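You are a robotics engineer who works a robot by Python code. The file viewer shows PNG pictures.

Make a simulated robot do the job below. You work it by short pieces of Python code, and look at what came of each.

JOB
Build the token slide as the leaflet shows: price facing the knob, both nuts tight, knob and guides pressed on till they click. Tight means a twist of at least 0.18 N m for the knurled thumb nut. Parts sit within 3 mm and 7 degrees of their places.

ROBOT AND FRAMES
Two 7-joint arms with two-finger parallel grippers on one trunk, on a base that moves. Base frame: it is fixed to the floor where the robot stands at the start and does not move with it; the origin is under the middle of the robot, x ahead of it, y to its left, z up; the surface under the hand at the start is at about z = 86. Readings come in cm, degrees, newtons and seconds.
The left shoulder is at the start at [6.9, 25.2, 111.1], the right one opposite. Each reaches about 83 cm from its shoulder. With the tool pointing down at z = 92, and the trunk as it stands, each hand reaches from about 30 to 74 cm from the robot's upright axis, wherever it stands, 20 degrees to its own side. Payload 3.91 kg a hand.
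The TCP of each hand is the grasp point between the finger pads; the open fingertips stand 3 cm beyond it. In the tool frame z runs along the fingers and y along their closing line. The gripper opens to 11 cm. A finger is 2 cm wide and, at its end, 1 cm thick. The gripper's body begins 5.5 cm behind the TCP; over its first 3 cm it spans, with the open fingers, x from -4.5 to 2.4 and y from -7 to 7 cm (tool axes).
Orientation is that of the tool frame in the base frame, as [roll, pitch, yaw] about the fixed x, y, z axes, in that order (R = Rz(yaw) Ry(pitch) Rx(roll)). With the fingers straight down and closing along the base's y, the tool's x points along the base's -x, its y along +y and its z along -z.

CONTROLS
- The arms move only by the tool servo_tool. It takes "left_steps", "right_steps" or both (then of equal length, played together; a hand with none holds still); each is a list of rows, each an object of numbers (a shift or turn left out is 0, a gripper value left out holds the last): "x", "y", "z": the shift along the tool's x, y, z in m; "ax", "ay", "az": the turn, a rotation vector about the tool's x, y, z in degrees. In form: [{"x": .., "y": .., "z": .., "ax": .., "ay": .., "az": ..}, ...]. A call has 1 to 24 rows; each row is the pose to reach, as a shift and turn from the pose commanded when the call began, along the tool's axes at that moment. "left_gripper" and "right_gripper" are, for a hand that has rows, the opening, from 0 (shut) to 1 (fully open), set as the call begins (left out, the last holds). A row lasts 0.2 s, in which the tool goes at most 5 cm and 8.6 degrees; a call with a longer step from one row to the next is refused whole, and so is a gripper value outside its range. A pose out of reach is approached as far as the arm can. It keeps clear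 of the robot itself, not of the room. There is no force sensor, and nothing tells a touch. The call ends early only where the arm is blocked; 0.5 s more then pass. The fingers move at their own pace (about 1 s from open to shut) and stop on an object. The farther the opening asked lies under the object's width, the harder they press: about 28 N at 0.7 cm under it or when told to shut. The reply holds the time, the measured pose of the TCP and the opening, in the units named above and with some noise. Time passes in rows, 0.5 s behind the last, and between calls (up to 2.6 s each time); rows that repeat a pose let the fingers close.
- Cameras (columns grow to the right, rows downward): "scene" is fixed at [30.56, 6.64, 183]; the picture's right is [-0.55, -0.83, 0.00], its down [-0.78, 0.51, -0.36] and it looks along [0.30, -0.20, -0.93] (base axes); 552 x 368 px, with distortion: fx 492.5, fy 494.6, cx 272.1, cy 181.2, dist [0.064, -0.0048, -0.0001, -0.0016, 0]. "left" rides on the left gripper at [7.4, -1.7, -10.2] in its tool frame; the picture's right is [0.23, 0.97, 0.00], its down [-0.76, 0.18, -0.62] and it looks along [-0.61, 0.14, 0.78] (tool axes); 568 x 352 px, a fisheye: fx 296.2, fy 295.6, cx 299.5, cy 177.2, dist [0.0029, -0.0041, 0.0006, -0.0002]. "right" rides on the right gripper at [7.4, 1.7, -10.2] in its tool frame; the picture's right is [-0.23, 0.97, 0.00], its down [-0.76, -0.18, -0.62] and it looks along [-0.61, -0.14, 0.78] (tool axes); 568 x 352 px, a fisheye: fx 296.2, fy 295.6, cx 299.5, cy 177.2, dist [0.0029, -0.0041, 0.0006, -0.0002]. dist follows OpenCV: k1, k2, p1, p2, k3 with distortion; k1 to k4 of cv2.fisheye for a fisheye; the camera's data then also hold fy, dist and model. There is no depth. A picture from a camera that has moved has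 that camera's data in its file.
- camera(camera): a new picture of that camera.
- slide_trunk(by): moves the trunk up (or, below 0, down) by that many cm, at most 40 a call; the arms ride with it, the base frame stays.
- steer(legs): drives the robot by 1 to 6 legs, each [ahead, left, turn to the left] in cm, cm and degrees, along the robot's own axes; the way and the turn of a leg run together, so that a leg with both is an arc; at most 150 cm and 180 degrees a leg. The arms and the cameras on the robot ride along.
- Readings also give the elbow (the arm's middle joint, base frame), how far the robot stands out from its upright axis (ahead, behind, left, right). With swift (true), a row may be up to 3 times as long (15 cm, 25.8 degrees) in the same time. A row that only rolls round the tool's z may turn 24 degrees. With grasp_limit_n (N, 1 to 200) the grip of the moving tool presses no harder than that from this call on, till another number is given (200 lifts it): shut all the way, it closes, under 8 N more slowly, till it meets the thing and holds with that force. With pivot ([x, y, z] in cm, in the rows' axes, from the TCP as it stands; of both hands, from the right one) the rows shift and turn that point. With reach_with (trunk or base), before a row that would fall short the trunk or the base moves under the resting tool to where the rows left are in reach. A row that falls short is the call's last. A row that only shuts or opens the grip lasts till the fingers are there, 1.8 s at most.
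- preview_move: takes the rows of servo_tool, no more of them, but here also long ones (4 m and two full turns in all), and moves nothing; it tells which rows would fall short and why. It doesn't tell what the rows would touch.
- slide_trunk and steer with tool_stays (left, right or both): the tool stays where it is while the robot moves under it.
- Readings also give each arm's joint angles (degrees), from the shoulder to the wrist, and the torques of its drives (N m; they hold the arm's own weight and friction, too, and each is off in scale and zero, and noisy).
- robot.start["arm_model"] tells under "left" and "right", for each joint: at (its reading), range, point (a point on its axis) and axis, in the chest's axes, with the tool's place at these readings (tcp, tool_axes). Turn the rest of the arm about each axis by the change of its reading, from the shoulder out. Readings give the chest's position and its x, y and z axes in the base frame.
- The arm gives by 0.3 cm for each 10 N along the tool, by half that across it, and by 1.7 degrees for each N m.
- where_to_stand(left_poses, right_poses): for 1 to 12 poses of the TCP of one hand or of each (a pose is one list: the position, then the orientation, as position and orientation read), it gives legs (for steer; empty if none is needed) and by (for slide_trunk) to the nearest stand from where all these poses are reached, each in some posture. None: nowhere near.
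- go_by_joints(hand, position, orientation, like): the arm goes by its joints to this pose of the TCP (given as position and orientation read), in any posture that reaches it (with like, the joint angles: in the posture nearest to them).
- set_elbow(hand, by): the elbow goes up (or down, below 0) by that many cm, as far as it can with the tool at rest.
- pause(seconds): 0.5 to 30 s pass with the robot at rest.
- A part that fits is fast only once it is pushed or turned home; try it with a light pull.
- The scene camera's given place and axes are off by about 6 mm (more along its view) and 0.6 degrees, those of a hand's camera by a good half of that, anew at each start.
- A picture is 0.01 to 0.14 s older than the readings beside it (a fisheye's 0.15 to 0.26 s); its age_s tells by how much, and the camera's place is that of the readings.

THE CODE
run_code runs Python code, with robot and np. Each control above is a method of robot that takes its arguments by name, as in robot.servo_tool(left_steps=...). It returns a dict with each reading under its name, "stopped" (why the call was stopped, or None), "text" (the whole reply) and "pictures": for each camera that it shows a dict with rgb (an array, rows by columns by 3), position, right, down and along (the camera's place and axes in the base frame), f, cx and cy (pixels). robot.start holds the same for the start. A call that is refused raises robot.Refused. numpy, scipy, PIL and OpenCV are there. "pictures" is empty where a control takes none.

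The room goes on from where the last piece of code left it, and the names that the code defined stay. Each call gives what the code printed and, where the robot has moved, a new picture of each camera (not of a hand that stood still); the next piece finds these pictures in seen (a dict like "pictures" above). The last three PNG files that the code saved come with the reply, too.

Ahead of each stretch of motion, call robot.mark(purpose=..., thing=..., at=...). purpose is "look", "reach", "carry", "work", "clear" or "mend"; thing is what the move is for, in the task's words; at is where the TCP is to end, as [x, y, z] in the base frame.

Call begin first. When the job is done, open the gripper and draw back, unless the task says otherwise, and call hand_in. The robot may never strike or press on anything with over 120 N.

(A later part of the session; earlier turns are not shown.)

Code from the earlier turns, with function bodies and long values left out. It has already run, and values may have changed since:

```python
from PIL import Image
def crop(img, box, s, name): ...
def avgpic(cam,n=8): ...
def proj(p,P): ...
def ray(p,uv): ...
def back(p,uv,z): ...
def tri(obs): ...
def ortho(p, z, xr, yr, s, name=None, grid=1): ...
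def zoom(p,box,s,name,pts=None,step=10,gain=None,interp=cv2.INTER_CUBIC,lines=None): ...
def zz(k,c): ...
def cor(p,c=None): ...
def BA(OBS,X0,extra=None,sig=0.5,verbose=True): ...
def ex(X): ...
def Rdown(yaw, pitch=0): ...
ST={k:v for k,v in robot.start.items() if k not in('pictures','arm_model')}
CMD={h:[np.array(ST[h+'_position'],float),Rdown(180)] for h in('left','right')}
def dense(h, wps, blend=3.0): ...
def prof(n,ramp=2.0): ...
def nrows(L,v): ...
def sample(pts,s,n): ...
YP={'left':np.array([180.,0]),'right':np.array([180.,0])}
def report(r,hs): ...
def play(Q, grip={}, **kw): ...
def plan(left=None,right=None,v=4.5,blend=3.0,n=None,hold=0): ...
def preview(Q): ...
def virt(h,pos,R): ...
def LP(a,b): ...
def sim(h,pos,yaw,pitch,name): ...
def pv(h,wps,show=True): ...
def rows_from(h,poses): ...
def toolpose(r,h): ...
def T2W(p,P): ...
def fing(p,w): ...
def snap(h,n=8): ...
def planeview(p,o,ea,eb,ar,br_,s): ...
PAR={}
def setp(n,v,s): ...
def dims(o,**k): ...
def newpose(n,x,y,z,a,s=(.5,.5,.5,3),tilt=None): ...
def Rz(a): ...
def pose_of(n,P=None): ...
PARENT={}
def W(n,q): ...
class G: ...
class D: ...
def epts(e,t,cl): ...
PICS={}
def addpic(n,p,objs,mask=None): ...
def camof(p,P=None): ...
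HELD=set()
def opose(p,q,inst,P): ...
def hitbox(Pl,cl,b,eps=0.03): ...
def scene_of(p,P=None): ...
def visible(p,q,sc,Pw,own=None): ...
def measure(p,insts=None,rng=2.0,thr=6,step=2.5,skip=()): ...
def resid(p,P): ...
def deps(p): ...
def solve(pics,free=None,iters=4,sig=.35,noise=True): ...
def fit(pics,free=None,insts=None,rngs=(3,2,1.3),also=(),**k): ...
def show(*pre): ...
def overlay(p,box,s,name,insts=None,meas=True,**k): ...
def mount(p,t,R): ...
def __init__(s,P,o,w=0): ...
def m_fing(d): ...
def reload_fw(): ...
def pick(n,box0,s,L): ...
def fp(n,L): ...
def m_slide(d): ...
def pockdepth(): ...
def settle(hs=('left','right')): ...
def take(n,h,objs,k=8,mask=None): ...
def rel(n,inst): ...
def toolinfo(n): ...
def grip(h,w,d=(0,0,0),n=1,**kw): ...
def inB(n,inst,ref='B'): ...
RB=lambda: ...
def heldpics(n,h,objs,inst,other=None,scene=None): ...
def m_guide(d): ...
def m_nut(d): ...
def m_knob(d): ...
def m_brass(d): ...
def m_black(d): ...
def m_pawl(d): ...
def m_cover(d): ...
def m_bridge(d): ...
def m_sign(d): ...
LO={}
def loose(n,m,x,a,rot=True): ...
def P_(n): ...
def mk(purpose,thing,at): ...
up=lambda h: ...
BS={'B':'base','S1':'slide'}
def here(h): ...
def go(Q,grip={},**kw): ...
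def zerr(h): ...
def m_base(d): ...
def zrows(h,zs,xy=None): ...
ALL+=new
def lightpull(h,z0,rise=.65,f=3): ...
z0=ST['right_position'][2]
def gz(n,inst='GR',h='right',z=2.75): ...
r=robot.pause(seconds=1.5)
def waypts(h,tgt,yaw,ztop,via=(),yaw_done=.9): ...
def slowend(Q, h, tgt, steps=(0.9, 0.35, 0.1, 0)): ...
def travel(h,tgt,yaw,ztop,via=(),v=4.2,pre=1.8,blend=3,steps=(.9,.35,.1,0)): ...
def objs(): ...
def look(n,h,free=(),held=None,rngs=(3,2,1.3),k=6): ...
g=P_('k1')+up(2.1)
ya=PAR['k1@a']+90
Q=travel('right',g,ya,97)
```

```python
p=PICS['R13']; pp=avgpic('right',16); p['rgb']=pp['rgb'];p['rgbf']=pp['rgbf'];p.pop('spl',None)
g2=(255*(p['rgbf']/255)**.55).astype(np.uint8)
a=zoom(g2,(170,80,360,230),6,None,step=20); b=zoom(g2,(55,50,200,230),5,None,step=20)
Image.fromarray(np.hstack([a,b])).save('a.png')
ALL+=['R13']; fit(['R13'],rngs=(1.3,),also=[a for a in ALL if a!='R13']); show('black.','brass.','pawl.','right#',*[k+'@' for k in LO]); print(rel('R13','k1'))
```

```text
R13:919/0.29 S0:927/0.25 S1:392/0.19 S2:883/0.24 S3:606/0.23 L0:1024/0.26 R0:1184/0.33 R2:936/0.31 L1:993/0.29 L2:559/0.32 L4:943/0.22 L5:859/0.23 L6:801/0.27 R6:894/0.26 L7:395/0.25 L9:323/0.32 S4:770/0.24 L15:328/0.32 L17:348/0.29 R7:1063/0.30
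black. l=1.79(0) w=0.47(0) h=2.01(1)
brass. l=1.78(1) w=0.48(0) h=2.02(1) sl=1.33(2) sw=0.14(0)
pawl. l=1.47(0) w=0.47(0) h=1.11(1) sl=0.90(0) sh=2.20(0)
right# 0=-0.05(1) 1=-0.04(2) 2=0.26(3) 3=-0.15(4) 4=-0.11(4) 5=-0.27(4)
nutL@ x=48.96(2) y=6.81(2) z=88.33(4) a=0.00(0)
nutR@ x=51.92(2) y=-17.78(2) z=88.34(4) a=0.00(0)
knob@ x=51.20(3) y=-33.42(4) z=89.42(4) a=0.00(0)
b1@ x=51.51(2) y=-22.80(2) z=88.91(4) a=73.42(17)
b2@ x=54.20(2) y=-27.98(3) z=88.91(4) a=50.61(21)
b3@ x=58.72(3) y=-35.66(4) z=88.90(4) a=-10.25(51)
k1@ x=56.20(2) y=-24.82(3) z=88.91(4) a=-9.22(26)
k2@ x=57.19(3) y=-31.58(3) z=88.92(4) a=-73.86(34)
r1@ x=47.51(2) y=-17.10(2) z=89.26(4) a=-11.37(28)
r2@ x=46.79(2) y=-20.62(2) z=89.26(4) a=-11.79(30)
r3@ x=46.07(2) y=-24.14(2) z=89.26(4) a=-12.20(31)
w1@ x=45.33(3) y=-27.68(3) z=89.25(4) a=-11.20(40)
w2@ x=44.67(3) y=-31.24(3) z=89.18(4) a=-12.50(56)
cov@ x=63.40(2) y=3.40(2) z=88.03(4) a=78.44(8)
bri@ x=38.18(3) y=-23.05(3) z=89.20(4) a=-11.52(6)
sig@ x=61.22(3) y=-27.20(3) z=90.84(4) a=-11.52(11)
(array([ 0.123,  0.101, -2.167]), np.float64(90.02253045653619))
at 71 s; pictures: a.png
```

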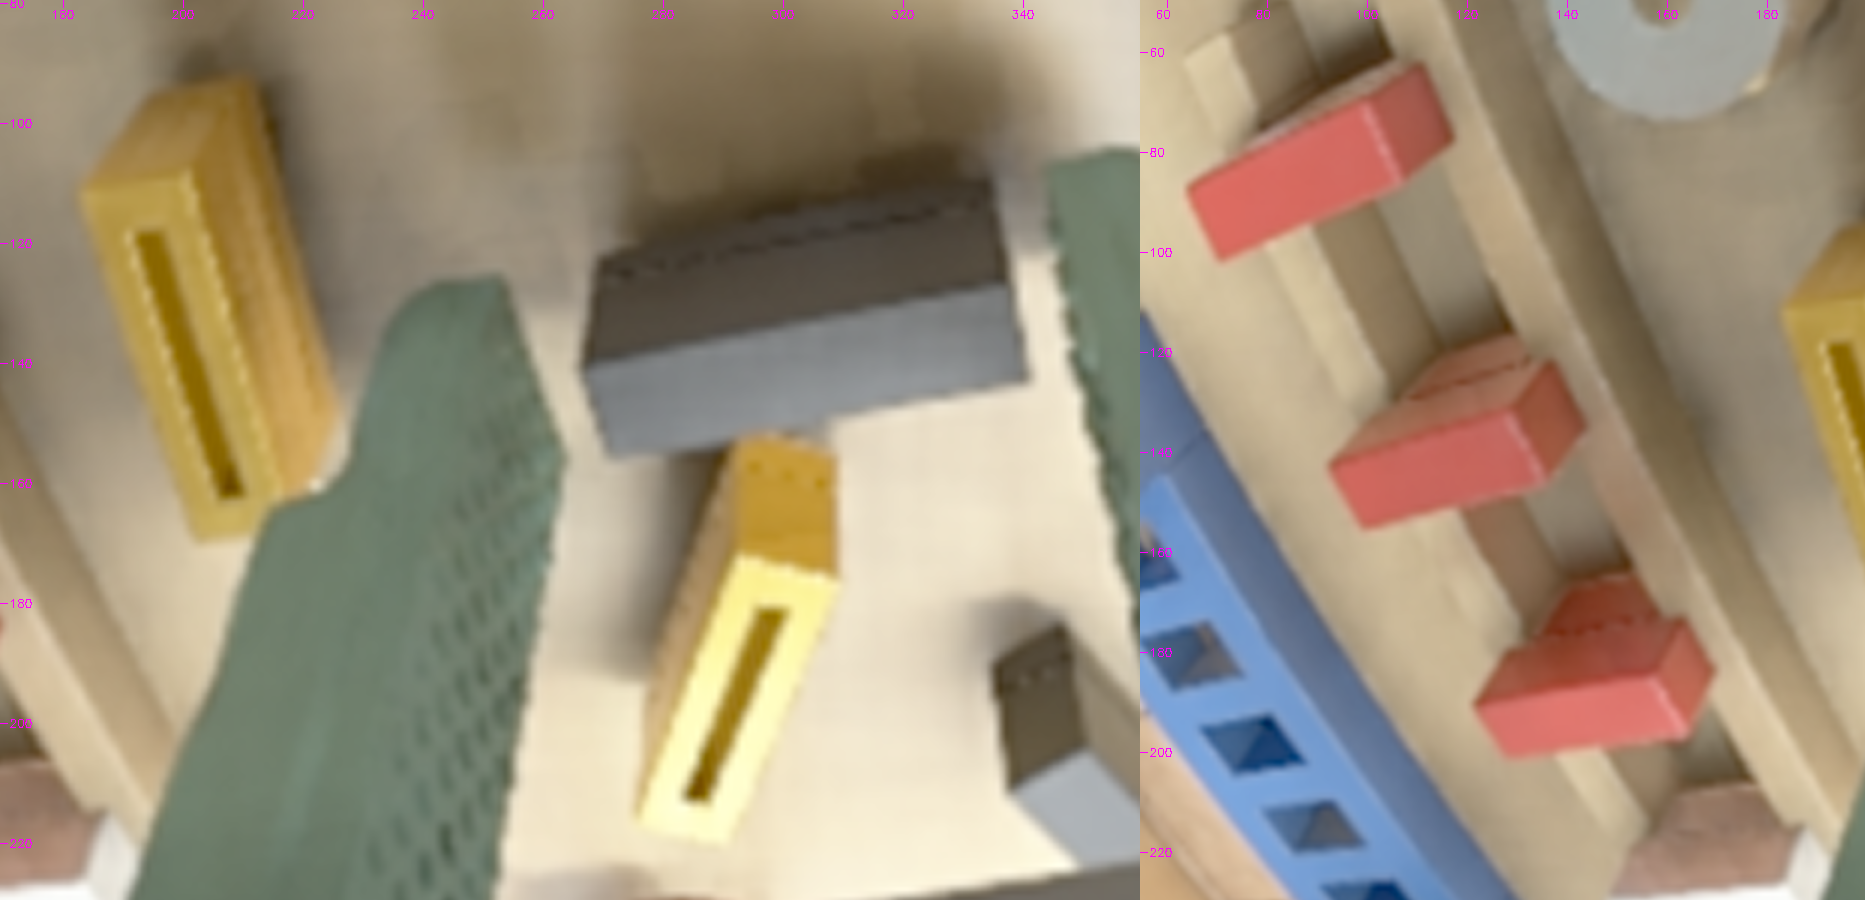

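```python
def pocket(i,z=0): return W('S1',(PAR['slide.pu'],(2-i)*PAR['slide.pp'],z))
def yawof(n): R=pose_of(n)[1]; return np.degrees(np.arctan2(R[1,0],R[0,0]))
def tcp_for(top,yaw,inhand):
    return np.array(top)-Rz(yaw-180)@np.array(inhand)
def grab(h,n,inst,wmin,wmax,name,**kw):
    x,a=rel(n,inst); r=grip(h,0,**kw); assert wmin<r[h+'_gripper_width']<wmax
    newpose(name,x[0],0,x[2],a,(.06,.04,.05,1.5),tilt=.7); HELD.add(name); m=LO.pop(inst); return np.array([x[0],0,x[2]]),a,m
ih,a,m=grab('right','R13','k1',3.3,3.7,'k1H')
ya=yawof('S1')+180-a; t=tcp_for(pocket(4,2.1+.3),ya,ih); print(ya,t)
Q=travel('right',t,ya,97.8,via=[(49,-16)],pre=1.6); print(len(Q['right']))
mk('carry','black insert',t-up(1.1)); go(Q); settle(['right'])
look('R14','right',free=['k1H','S1'],held=('k1H',m)); show('k1H@','S1@'); print(inB('R14','k1H','S1')); toolinfo('R14')
overlay('R14',(150,0,450,200),5,'a.png')
```

```text
t 71.5 stopped: None
  right pos [56.08, -24.79, 91.02] err [-0.126  0.02  -0.   ] rot err [-0.083  0.115  0.222] w 3.49 
    q [116.0, 42.6, -86.8, 90.7, -92.3, 91.3, -32.7] tq [18.41, -0.16, 8.23, -0.38, -0.24, 0.11, -0.11]
  > right joints allow a turn about the tool's z of: [200.0, -140.0]
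  chest [5.22, -0.01, 111.93]
78.63346890028036 [47.349 -8.643 94.479]
12
t 74.4 stopped: None
  right pos [47.35, -8.64, 94.62] err [0.001 0.003 0.141] rot err [0.019 0.098 0.367] w 3.49 
    q [118.3, 27.4, -86.0, 104.8, -89.2, 93.8, -1.5] tq [17.4, -0.3, 8.33, -0.5, -0.34, 0.04, -0.09]
  > right joints allow a turn about the tool's z of: [170.0, -170.0]
  chest [5.08, -0.08, 112.35]
t 74.9 stopped: None
  right pos [47.34, -8.65, 94.62] err [-0.009 -0.007  0.141] rot err [0.019 0.098 0.367] w 3.49 
    q [118.3, 27.4, -86.0, 104.8, -89.2, 93.8, -1.5] tq [17.88, -0.37, 8.3, -0.78, -0.23, 0.13, -0.15]
  chest [5.08, -0.08, 112.35]
R14:696/0.32
k1H@ x=0.15(2) y=-0.00(1) z=-2.22(3) a=90.19(47) p=-0.20(41) q=-0.21(42)
S1@ x=-0.02(1) y=-0.01(1) z=1.21(2) a=0.14(5)
(array([-13.083,  -3.6  ,   2.378]), array([-0.193, -0.083,  0.575]))
R14 fit [47.29  -8.592 94.511] cam-fit [-0.046  0.11   0.01 ] read-fit [ 0.05  -0.058  0.109] fit-cmd [-0.059  0.051  0.032] rot fit-cmd [0.03  0.124 0.342]
at 75 s; pictures: scene, right, a.png
```

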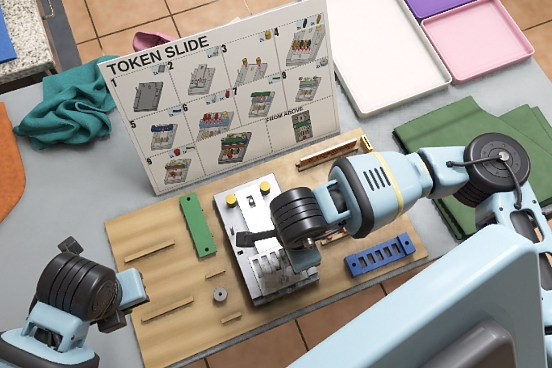

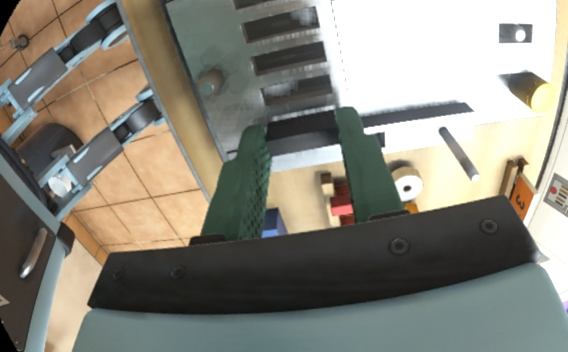

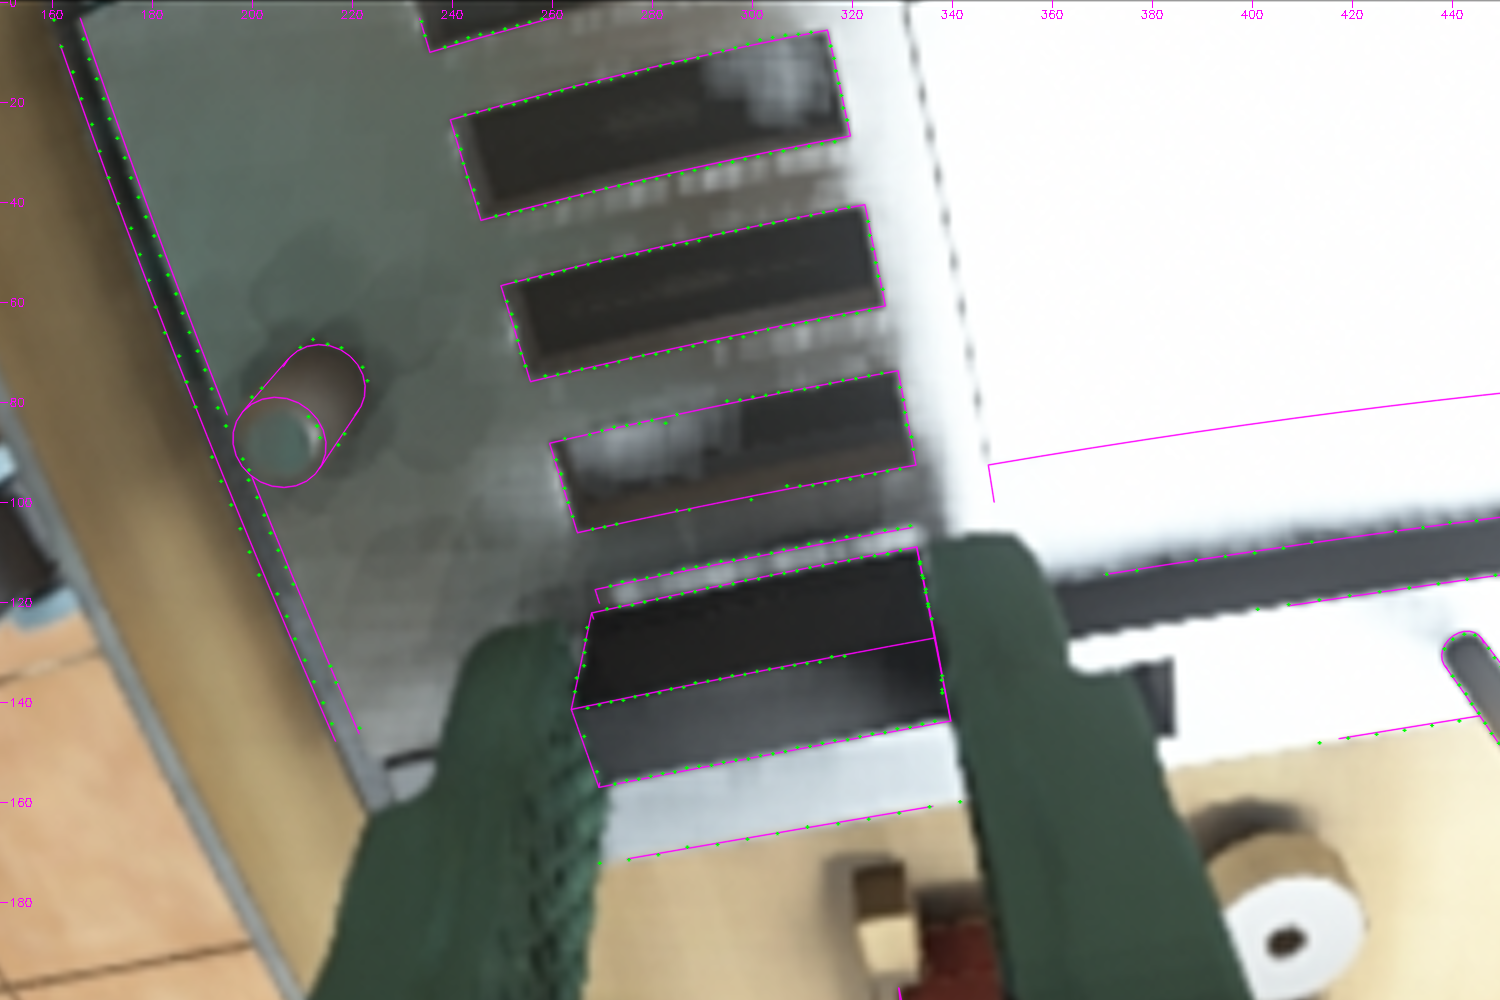

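```python
def lower(h,d,dz,dyaw=0,ref='S1',fr=(0,.15,.4,.7,.92,1)):
    c=CMD[h][0]; c2=c+pose_of(ref)[1]@np.r_[d[:2],0]; y=YP[h][0]+dyaw
    return go({h:np.array([np.r_[c2[:2],c[2]+dz*f,y,YP[h][1]] for f in fr])})
lower('right',(.05,0),-1.15,-.4); settle(['right'])
look('R15','right',free=['k1H'],held=('k1H',m)); show('k1H@'); print(inB('R15','k1H','S1')); toolinfo('R15')
overlay('R15',(200,40,400,180),5,'a.png',meas=False)
```

```text
t 76.2 stopped: None
  right pos [47.38, -8.52, 93.34] err [-0.018  0.133  0.011] rot err [0.    0.    0.167] w 3.49 
    q [117.3, 27.4, -86.6, 104.8, -90.4, 93.0, -1.1] tq [15.54, -0.39, 6.8, -0.31, -0.33, -0.2, -0.12]
  > right joints allow a turn about the tool's z of: [170.0, -170.0]
  chest [5.05, -0.09, 112.36]
t 76.7 stopped: None
  right pos [47.38, -8.52, 93.34] err [-0.018  0.133  0.011] rot err [0.    0.    0.167] w 3.49 
    q [117.3, 27.4, -86.6, 104.8, -90.4, 93.0, -1.1] tq [16.23, -0.81, 6.9, -0.58, -0.22, -0.07, -0.1]
  chest [5.05, -0.08, 112.35]
R15:653/0.30
k1H@ x=0.14(2) y=0.00(1) z=-2.21(3) a=90.35(56) p=0.08(63) q=-0.18(58)
(array([-13.002,  -3.6  ,   1.331]), array([ 0.084, -0.155,  0.297]))
R15 fit [47.357 -8.612 93.459] cam-fit [ 0.027  0.123 -0.037] read-fit [ 0.023  0.092 -0.119] fit-cmd [-0.041  0.04   0.13 ] rot fit-cmd [0.004 0.022 0.302]
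at 77 s; pictures: scene, right, a.png
```

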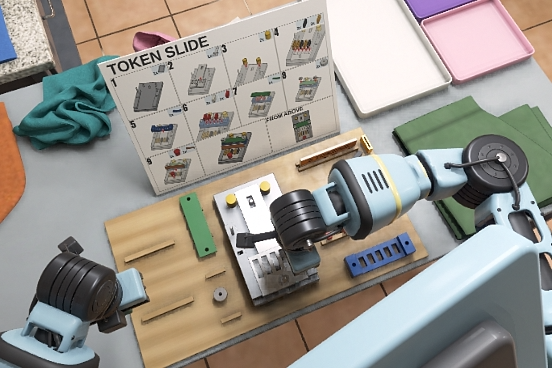

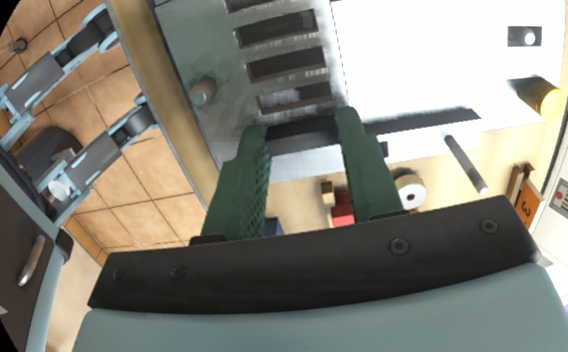

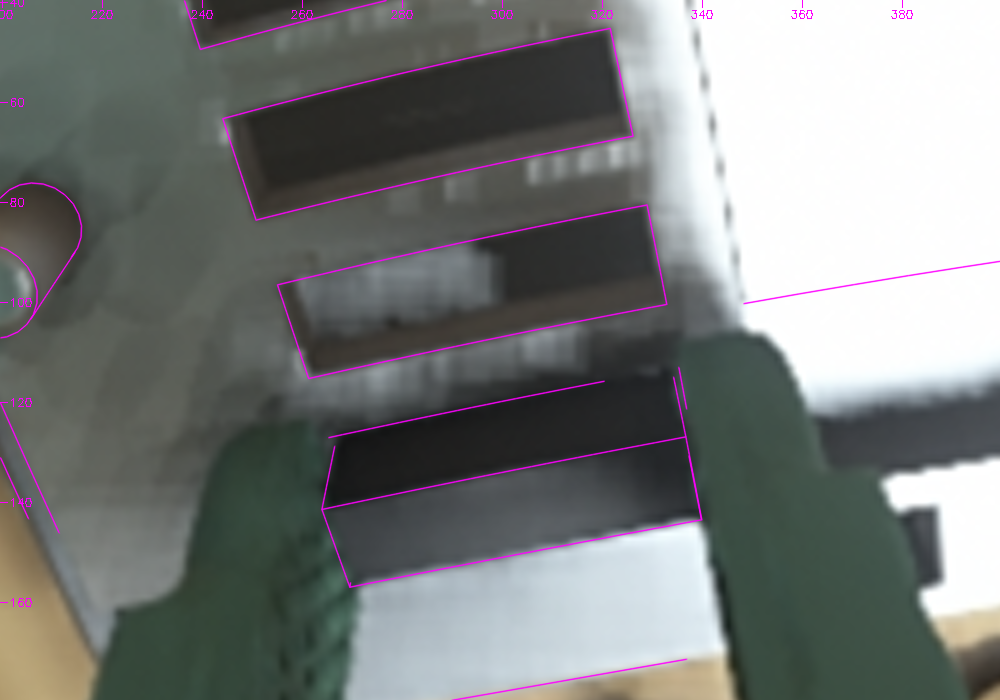

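```python
def placed(name,model,parent,x,a=0,s=(.05,.05,.08,1.5)):
    newpose(name,*x,a,s); PARENT[name]=parent; BS[name]=model
CNT=[20]
def nn(h='R'): CNT[0]+=1; return h[0].upper()+str(CNT[0])
def fetch(h,inst,thing,yaw,dz,ztop,via=(),w=None,off=(0,0,0)):
    g=P_(inst)+up(dz)+Rz(yaw-180)@np.array(off,float); Q=travel(h,g,yaw,ztop,via); print(len(Q[h]),'rows')
    mk('reach',thing,g); go(Q,grip={h:w}); settle([h]); n=nn(h)
    look(n,h,free=[]); 
    k=sum(len(v) for v in PICS[n]['M'].get(inst,{}).values())
    prev=[a for a in ALL if PICS[a]['M'].get(inst)]; old=dict((q,PAR[inst+'@'+q]) for q in 'xyza')
    fit([n],free=[inst+'@'],rngs=(1.5,),also=prev,noise=True); print(n,inst,'edges',k,'rel',rel(n,inst),'moved',[round(PAR[inst+'@'+q]-old[q],2) for q in 'xyza']); toolinfo(n); return n
placed('i4','black','S1',(-13,-3.6,1.32))
mk('clear','black insert',CMD['right'][0]+up(3)); grip('right',4.4)
n=fetch('right','b3','brass insert',PAR['b3@a']+90,2.1,97.8,via=[(49,-16)])
overlay(n,(100,0,500,250),3,'a.png',meas=False)
```

```text
t 77.3 stopped: None
  right pos [47.26, -8.53, 93.35] err [-0.138  0.123  0.021] rot err [-0.098  0.02   0.267] w 4.4 
    q [117.2, 27.4, -86.8, 104.8, -90.7, 92.9, -1.1] tq [17.34, -0.07, 8.3, -0.61, -0.22, 0.08, -0.15]
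  > right joints allow a turn about the tool's z of: [170.0, -170.0]
  chest [5.09, -0.08, 112.35]
14 rows
t 80.4 stopped: None
  right pos [58.71, -35.49, 90.93] err [-0.005  0.166 -0.073] rot err [ 0.116  0.08  -0.246] w 4.4 
    q [115.9, 49.7, -86.4, 80.5, -92.2, 90.7, -48.9] tq [17.99, -0.49, 8.03, -0.15, -0.29, 0.05, -0.09]
  > right joints allow a turn about the tool's z of: [220.0, -120.0]
  chest [5.23, 0.03, 111.7]
t 80.9 stopped: None
  right pos [58.71, -35.48, 90.94] err [-0.005  0.176 -0.063] rot err [ 0.116  0.08  -0.246] w 4.4 
    q [115.9, 49.7, -86.4, 80.5, -92.2, 90.7, -48.9] tq [18.31, -0.19, 8.1, -0.36, -0.22, 0.13, -0.13]
  chest [5.23, 0.03, 111.7]
R21:744/0.39
R21:752/0.37 S0:927/0.25 S2:883/0.24 S3:606/0.22 L0:1024/0.26 R0:1184/0.34 R6:894/0.26 S4:770/0.25 R7:1063/0.30
R21 b3 edges 146 rel (array([ 0.138,  0.12 , -1.967]), np.float64(90.66747632452862)) moved [-0.02, 0.0, 0.02, 0.46]
R21 fit [ 58.607 -35.502  90.888] cam-fit [-0.019  0.106 -0.052] read-fit [0.103 0.022 0.052] fit-cmd [-0.108  0.153 -0.115] rot fit-cmd [ 0.188  0.003 -0.204]
at 81 s; pictures: scene, right, a.png
```

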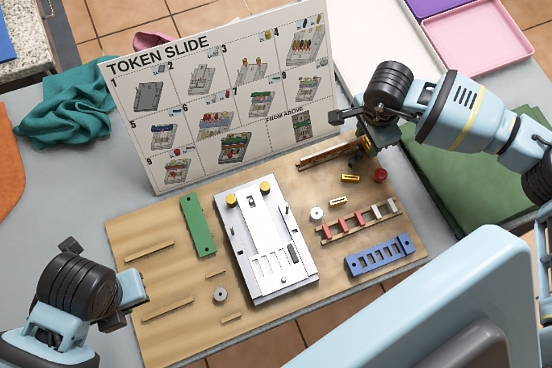

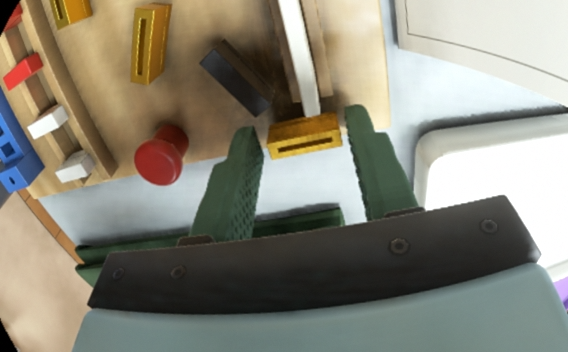

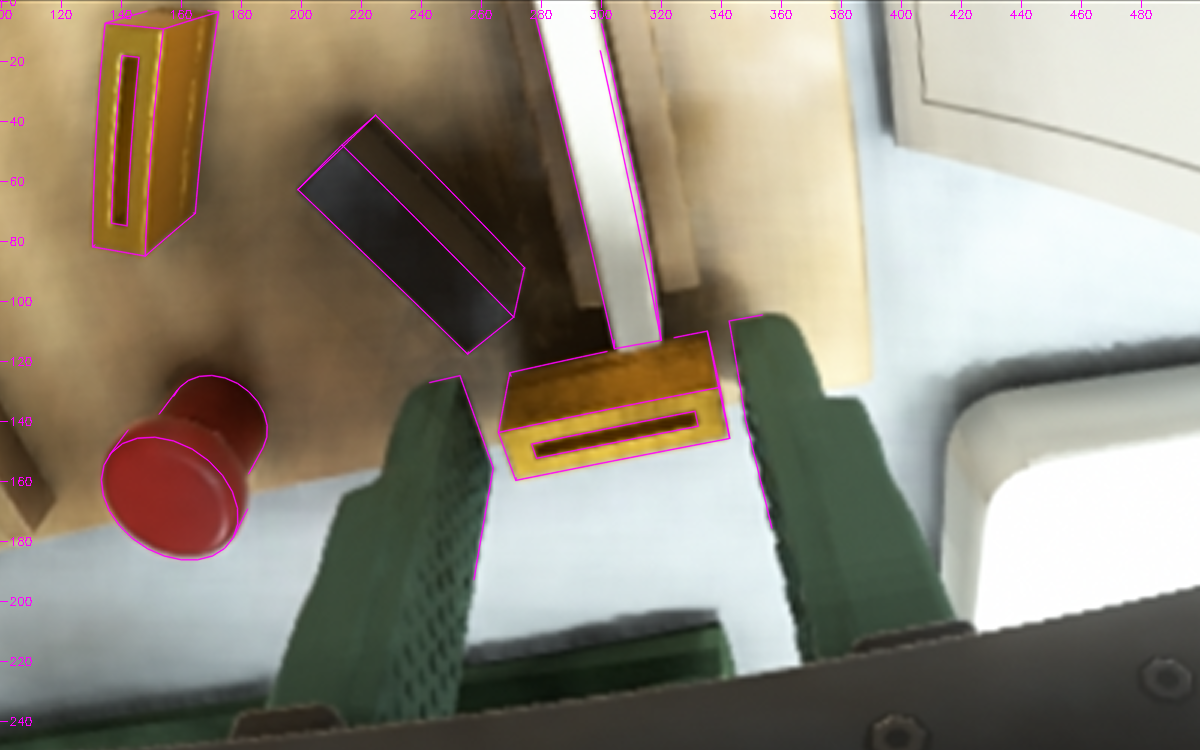

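```python
def carry_insert(n,inst,i,thing,via=((49,-16),),hover=.3):
    global HN,HM
    HN=inst+'H'; ih,a,HM=grab('right',n,inst,3.3,3.7,HN)
    ya=yawof('S1')+180-(a%180); t=tcp_for(pocket(i,2.1+hover),ya,ih)
    Q=travel('right',t,ya,97.8,via=via,pre=1.6); print(len(Q['right']),'rows')
    mk('carry',thing,t-up(1.1)); go(Q); settle(['right']); n=nn()
    look(n,'right',free=[HN,'S1'],held=(HN,HM)); show(HN+'@','S1@'); x,e=inB(n,HN,'S1'); err=x-[PAR['slide.pu'],(2-i)*PAR['slide.pp'],1.3]; e[2]=(e[2]+90)%180-90; print('err',err,e); toolinfo(n)
    return n,err,e
n,err,e=carry_insert(n,'b3',3,'brass insert')
overlay(n,(200,40,400,180),5,'a.png')
```

```text
t 81.9 stopped: None
  right pos [58.71, -35.48, 90.95] err [-0.005  0.176 -0.053] rot err [ 0.098 -0.018 -0.246] w 3.58 
    q [115.9, 49.7, -86.3, 80.5, -92.2, 90.7, -48.9] tq [18.17, -0.08, 8.13, -0.41, -0.21, 0.12, -0.13]
  > right joints allow a turn about the tool's z of: [220.0, -120.0]
  chest [5.23, 0.03, 111.7]
15 rows
t 85.1 stopped: None
  right pos [47.76, -6.9, 94.24] err [ 0.033 -0.048 -0.043] rot err [-0.098  0.021 -0.024] w 3.58 
    q [119.1, 24.5, -86.9, 102.5, -89.0, 93.1, 0.0] tq [17.75, -1.08, 8.38, -1.03, -0.32, 0.06, -0.18]
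  > right joints allow a turn about the tool's z of: [170.0, -170.0]
  chest [5.06, 0.04, 112.17]
t 85.6 stopped: None
  right pos [47.78, -6.89, 94.22] err [ 0.053 -0.038 -0.063] rot err [-0.098  0.021 -0.024] w 3.58 
    q [119.1, 24.5, -86.9, 102.4, -89.1, 93.1, 0.0] tq [18.18, -1.15, 8.57, -0.7, -0.23, 0.13, -0.13]
  chest [5.06, 0.04, 112.17]
R22:850/0.27
b3H@ x=0.15(2) y=0.03(1) z=-2.00(3) a=90.36(40) p=-0.46(39) q=0.42(40)
S1@ x=-0.02(1) y=-0.01(1) z=1.19(1) a=0.02(4)
err [-0.003 -0.095  1.025] [-0.545  0.42  -0.127]
R22 fit [47.685 -6.899 94.232] cam-fit [ 0.046 -0.041 -0.092] read-fit [ 0.095  0.009 -0.012] fit-cmd [-0.043 -0.047 -0.051] rot fit-cmd [-0.081  0.018  0.057]
at 86 s; pictures: scene, right, a.png
```

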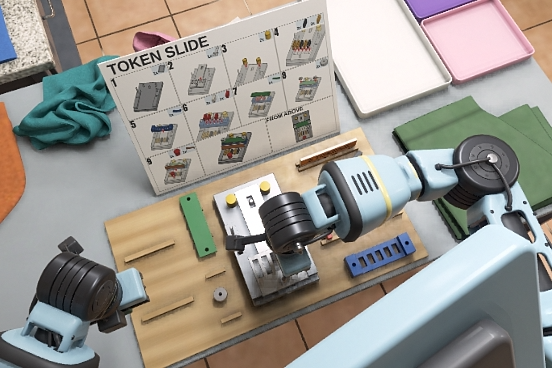

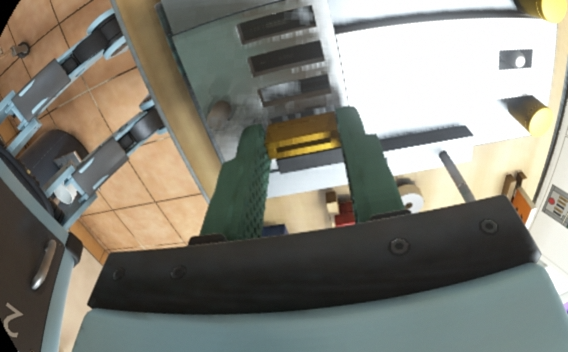

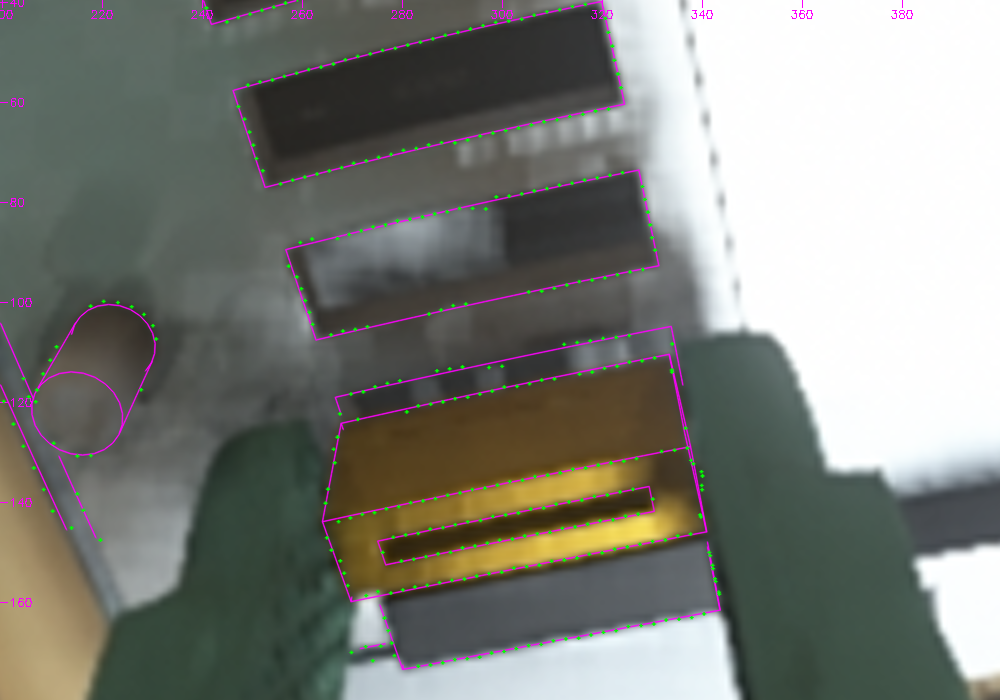

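```python
def seat(err,e,tgt,ref='S1',h='right',extra=.08,gain=.8):
    lower(h,-gain*err,-err[2]-extra,-gain*e[2] if abs(e[2])>.3 else 0,ref=ref); settle([h]); n=nn(h)
    look(n,h,free=[HN],held=(HN,HM)); x,e=inB(n,HN,ref); e[2]=(e[2]+90)%180-90; print('seated err',x-tgt,e,'in hand',rel(n,HN)); return n,x-tgt
def ptgt(i): return np.array([PAR['slide.pu'],(2-i)*PAR['slide.pp'],1.3])
n,err=seat(err,e,ptgt(3))
overlay(n,(200,40,400,180),4,'a.png',meas=False)
if abs(err[2])<.15:
    placed('i3','brass','S1',ptgt(3)); mk('clear','brass insert',CMD['right'][0]+up(3)); grip('right',4.4)
    n=fetch('right','k2','black insert',PAR['k2@a']+90,2.1,97.8,via=[(49,-16)])
    overlay(n,(100,0,500,250),3,'b.png',meas=False)
```

```text
t 87.0 stopped: None
  right pos [47.73, -6.84, 93.41] err [-0.015 -0.063  0.232] rot err [-0.119 -0.077 -0.024] w 3.58 
    q [118.2, 24.3, -87.5, 102.3, -90.2, 92.4, 0.1] tq [15.63, -1.67, 6.65, 0.06, -0.01, -0.06, -0.08]
  > right joints allow a turn about the tool's z of: [170.0, -170.0]
  chest [5.04, 0.03, 112.18]
t 87.5 stopped: None
  right pos [47.72, -6.83, 93.41] err [-0.025 -0.053  0.232] rot err [-0.119 -0.077 -0.124] w 3.58 
    q [118.2, 24.3, -87.5, 102.4, -90.2, 92.4, 0.1] tq [15.97, -1.72, 6.79, -0.18, 0.03, -0.05, -0.12]
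  chest [5.04, 0.03, 112.17]
R23:815/0.29
seated err [0.013 0.047 0.12 ] [-0.146 -0.423  0.108] in hand (array([ 0.141,  0.033, -1.985]), np.float64(90.67377158196162))
t 88.3 stopped: None
  right pos [47.67, -6.66, 93.12] err [-0.075  0.117 -0.058] rot err [-0.119 -0.077 -0.024] w 4.47 
    q [118.1, 24.1, -87.7, 102.3, -90.4, 92.3, 0.3] tq [17.87, -0.86, 8.47, -0.75, -0.22, 0.12, -0.15]
  > right joints allow a turn about the tool's z of: [170.0, -170.0]
  chest [5.06, 0.04, 112.17]
16 rows
t 91.6 stopped: None
  right pos [57.1, -31.38, 91.06] err [-0.094  0.201  0.041] rot err [-0.096 -0.028  0.063] w 4.47 
    q [117.2, 48.4, -88.6, 86.9, -91.4, 90.0, 22.2] tq [17.89, 0.12, 8.24, -0.57, -0.26, 0.09, -0.15]
  > right joints allow a turn about the tool's z of: [150.0, -190.0]
  chest [5.16, 0.03, 111.92]
t 92.1 stopped: None
  right pos [57.08, -31.39, 91.07] err [-0.114  0.191  0.051] rot err [-0.124  0.068  0.063] w 4.47 
    q [117.2, 48.5, -88.6, 86.9, -91.3, 90.0, 22.2] tq [18.19, -0.09, 8.23, -0.48, -0.23, 0.16, -0.12]
  chest [5.16, 0.03, 111.92]
R24:743/0.55
R24:755/0.52 S0:927/0.25 S2:883/0.24 S3:606/0.23 L0:1024/0.26 R0:1184/0.34 R2:936/0.31 L4:943/0.22 R6:894/0.26 S4:770/0.26 R7:1063/0.30 R13:919/0.29
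R24 k2 edges 95 rel (array([-0.003,  0.18 , -2.072]), np.float64(89.75890680643688)) moved [-0.01, 0.02, 0.03, -0.11]
R24 fit [ 57.13  -31.378  91.019] cam-fit [ 0.058  0.036 -0.084] read-fit [-0.05  -0.012  0.051] fit-cmd [-0.065  0.203 -0.   ] rot fit-cmd [-0.184 -0.042  0.135]
at 92 s; pictures: scene, right, a.png, b.png
```

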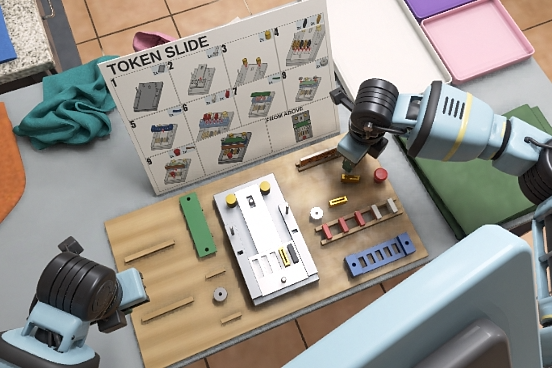

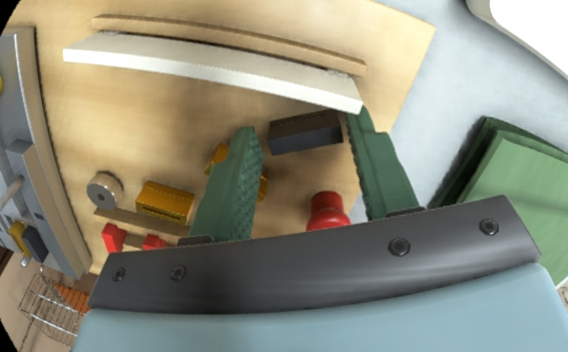

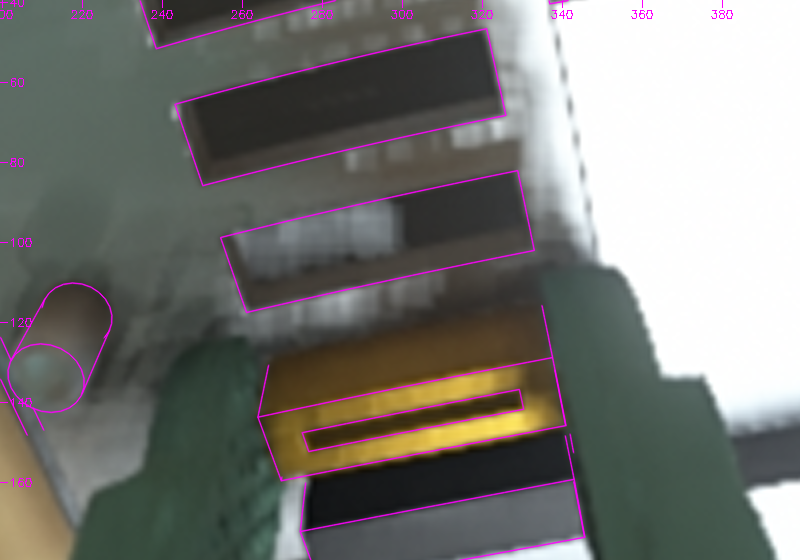

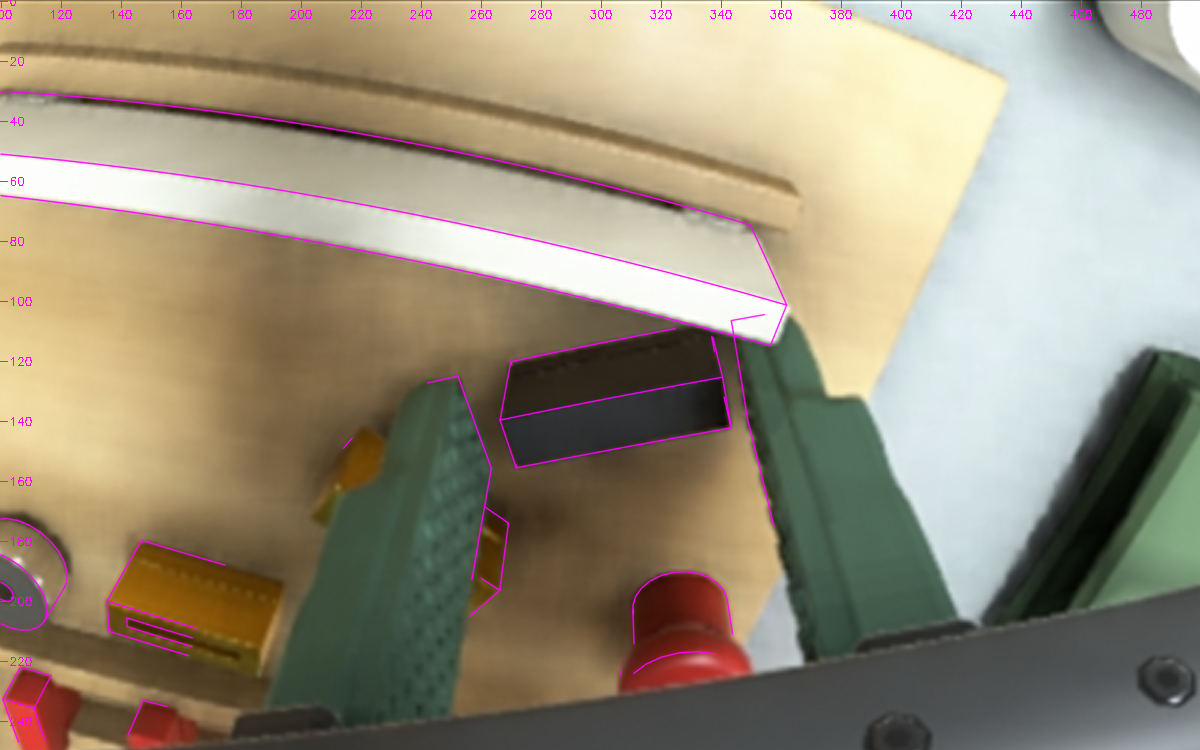

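```python
n,err,e=carry_insert(n,'k2',2,'black insert')
fit([n],free=['i3@','i4@'],rngs=(1.5,)); show('i3@','i4@')
overlay(n,(200,40,400,200),5,'a.png')
```

```text
t 93.1 stopped: None
  right pos [57.08, -31.38, 91.08] err [-0.114  0.201  0.061] rot err [-0.192 -0.056  0.063] w 3.5 
    q [117.2, 48.5, -88.6, 86.9, -91.4, 90.0, 22.2] tq [17.11, -0.61, 7.35, -0.35, -0.24, 0.12, -0.13]
  > right joints allow a turn about the tool's z of: [150.0, -190.0]
  chest [5.15, 0.04, 111.93]
16 rows
t 96.8 stopped: None
  right pos [48.08, -5.1, 94.3] err [ 0.017  0.106 -0.076] rot err [ 0.098 -0.02   0.09 ] w 3.5 
    q [118.7, 21.3, -86.4, 99.7, -89.4, 93.4, -0.4] tq [18.71, 0.02, 8.72, -0.4, -0.15, 0.22, -0.08]
  > right joints allow a turn about the tool's z of: [170.0, -170.0]
  chest [5.15, 0.0, 112.21]
t 97.3 stopped: None
  right pos [48.0, -5.1, 94.41] err [-0.063  0.106  0.034] rot err [ 0.098 -0.02  -0.01 ] w 3.5 
    q [118.7, 21.5, -86.4, 99.9, -89.4, 93.5, -0.3] tq [18.55, -1.09, 8.39, -0.92, -0.23, 0.13, -0.14]
  chest [5.15, 0.0, 112.21]
R25:830/0.36
k2H@ x=0.02(2) y=0.00(1) z=-2.10(3) a=90.52(47) p=-0.12(41) q=-0.26(43)
S1@ x=-0.03(1) y=-0.00(1) z=1.22(1) a=0.05(5)
err [-0.07   0.028  1.017] [-0.044 -0.258  0.749]
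R25 fit [47.986 -5.139 94.346] cam-fit [ 0.083  0.054 -0.102] read-fit [0.014 0.039 0.064] fit-cmd [-0.077  0.066 -0.03 ] rot fit-cmd [ 0.078 -0.007  0.019]
R25:834/0.31
i3@ x=-13.02(1) y=-1.84(3) z=1.29(4) a=-0.23(48)
i4@ x=-13.00(1) y=-3.61(3) z=1.30(4) a=0.04(61)
at 97 s; pictures: scene, right, a.png
```

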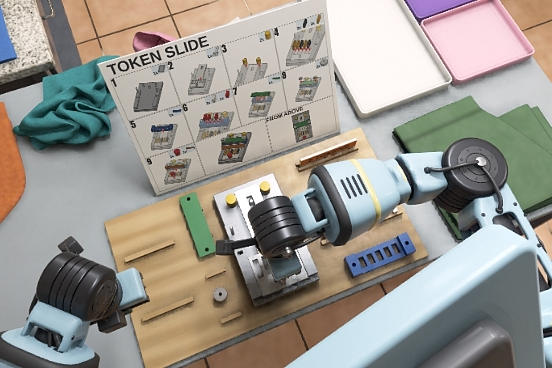

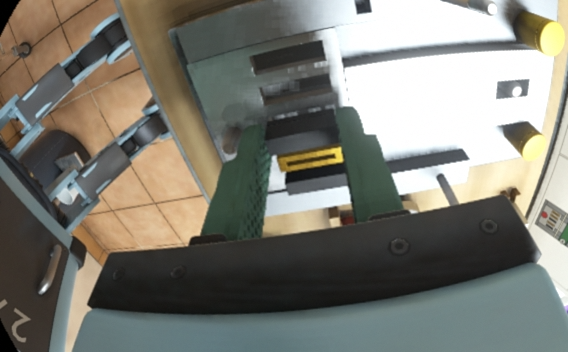

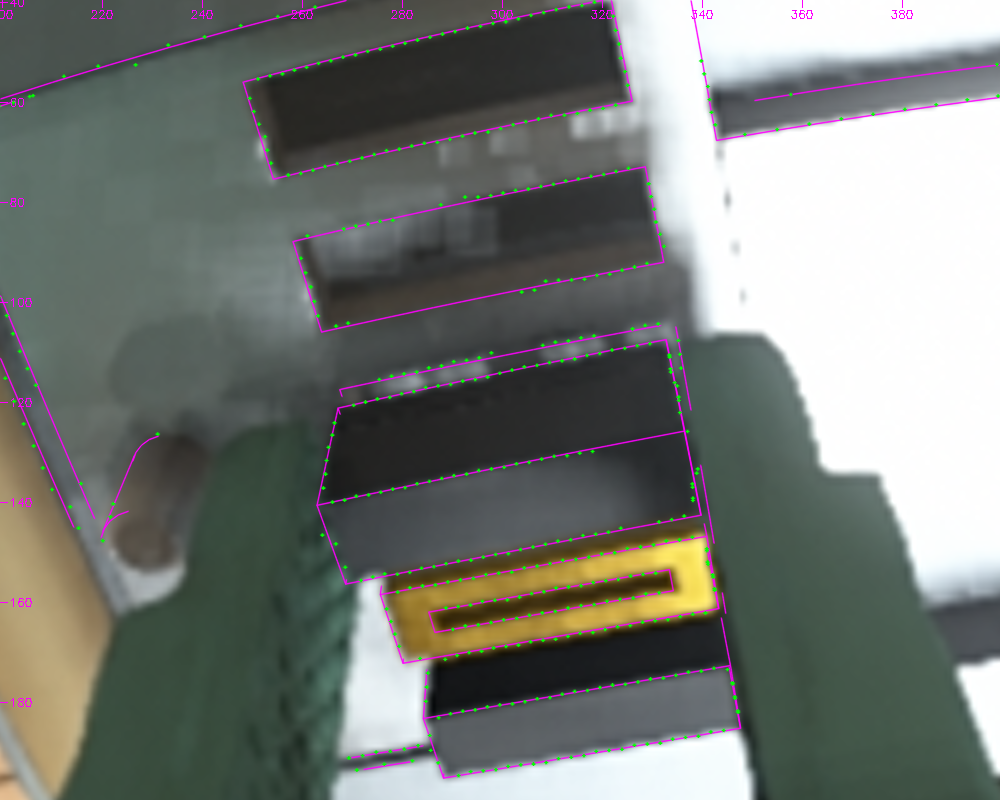

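```python
n,err=seat(err,e,ptgt(2))
overlay(n,(200,40,400,200),4,'a.png',meas=False)
if abs(err[2])<.16:
    placed('i2','black','S1',ptgt(2)); mk('clear','black insert',CMD['right'][0]+up(3)); grip('right',4.25)
    n=fetch('right','b2','brass insert',PAR['b2@a']+90,2.1,97.8,via=[(49,-16)])
    overlay(n,(100,0,500,250),3,'b.png',meas=False)
```

```text
t 98.5 stopped: None
  right pos [48.08, -5.14, 93.48] err [-0.033  0.098  0.201] rot err [-0.021 -0.098  0.089] w 3.5 
    q [117.9, 21.6, -86.9, 99.9, -90.4, 92.8, 0.0] tq [16.94, -0.13, 7.44, -0.37, -0.33, 0.01, -0.08]
  > right joints allow a turn about the tool's z of: [170.0, -170.0]
  chest [5.13, 0.0, 112.22]
t 99.0 stopped: None
  right pos [48.07, -5.14, 93.48] err [-0.043  0.098  0.201] rot err [-0.021 -0.098  0.089] w 3.5 
    q [117.9, 21.6, -86.9, 99.9, -90.4, 92.8, 0.0] tq [17.24, -0.37, 7.46, -0.67, -0.19, 0.18, -0.11]
  chest [5.13, 0.0, 112.21]
R26:853/0.35
seated err [ 0.018 -0.033  0.068] [ 0.026 -0.071  0.161] in hand (array([ 0.023,  0.014, -2.119]), np.float64(90.44086679710834))
t 99.7 stopped: None
  right pos [48.09, -5.27, 93.3] err [-0.023 -0.032  0.021] rot err [-0.021 -0.098  0.089] w 4.29 
    q [117.8, 21.7, -87.0, 100.0, -90.5, 92.7, 0.1] tq [17.74, -0.2, 8.33, -0.35, -0.3, 0.03, -0.14]
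  > right joints allow a turn about the tool's z of: [170.0, -170.0]
  chest [5.14, 0.0, 112.21]
16 rows
t 103.3 stopped: None
  right pos [54.21, -27.89, 90.92] err [ 0.006  0.086 -0.093] rot err [0.19  0.232 0.093] w 4.29 
    q [114.9, 48.9, -85.6, 96.1, -92.5, 91.5, -93.6] tq [16.84, 0.35, 8.39, -0.03, -0.28, 0.05, -0.13]
  > right joints allow a turn about the tool's z of: [260.0, -70.0]
  chest [5.18, -0.07, 111.88]
t 103.8 stopped: None
  right pos [54.21, -27.9, 90.91] err [ 0.006  0.076 -0.103] rot err [0.19  0.232 0.093] w 4.29 
    q [114.9, 48.9, -85.6, 96.1, -92.5, 91.5, -93.6] tq [17.25, 0.23, 8.43, -0.43, -0.19, 0.15, -0.14]
  chest [5.18, -0.07, 111.88]
R27:569/0.43
R27:572/0.42 S0:927/0.25 S1:392/0.19 S2:883/0.24 S3:606/0.23 L0:1024/0.26 R0:1184/0.34 R2:936/0.31 L4:943/0.22 R6:894/0.26 S4:770/0.26 R7:1063/0.30 R13:919/0.29
R27 b2 edges 151 rel (array([ 0.146,  0.014, -2.011]), np.float64(89.8315460261622)) moved [0.0, 0.0, 0.0, -0.03]
R27 fit [ 54.087 -27.893  90.925] cam-fit [0.004 0.05  0.02 ] read-fit [ 0.123 -0.007 -0.015] fit-cmd [-0.117  0.082 -0.088] rot fit-cmd [0.116 0.136 0.134]
at 104 s; pictures: scene, right, a.png, b.png
```

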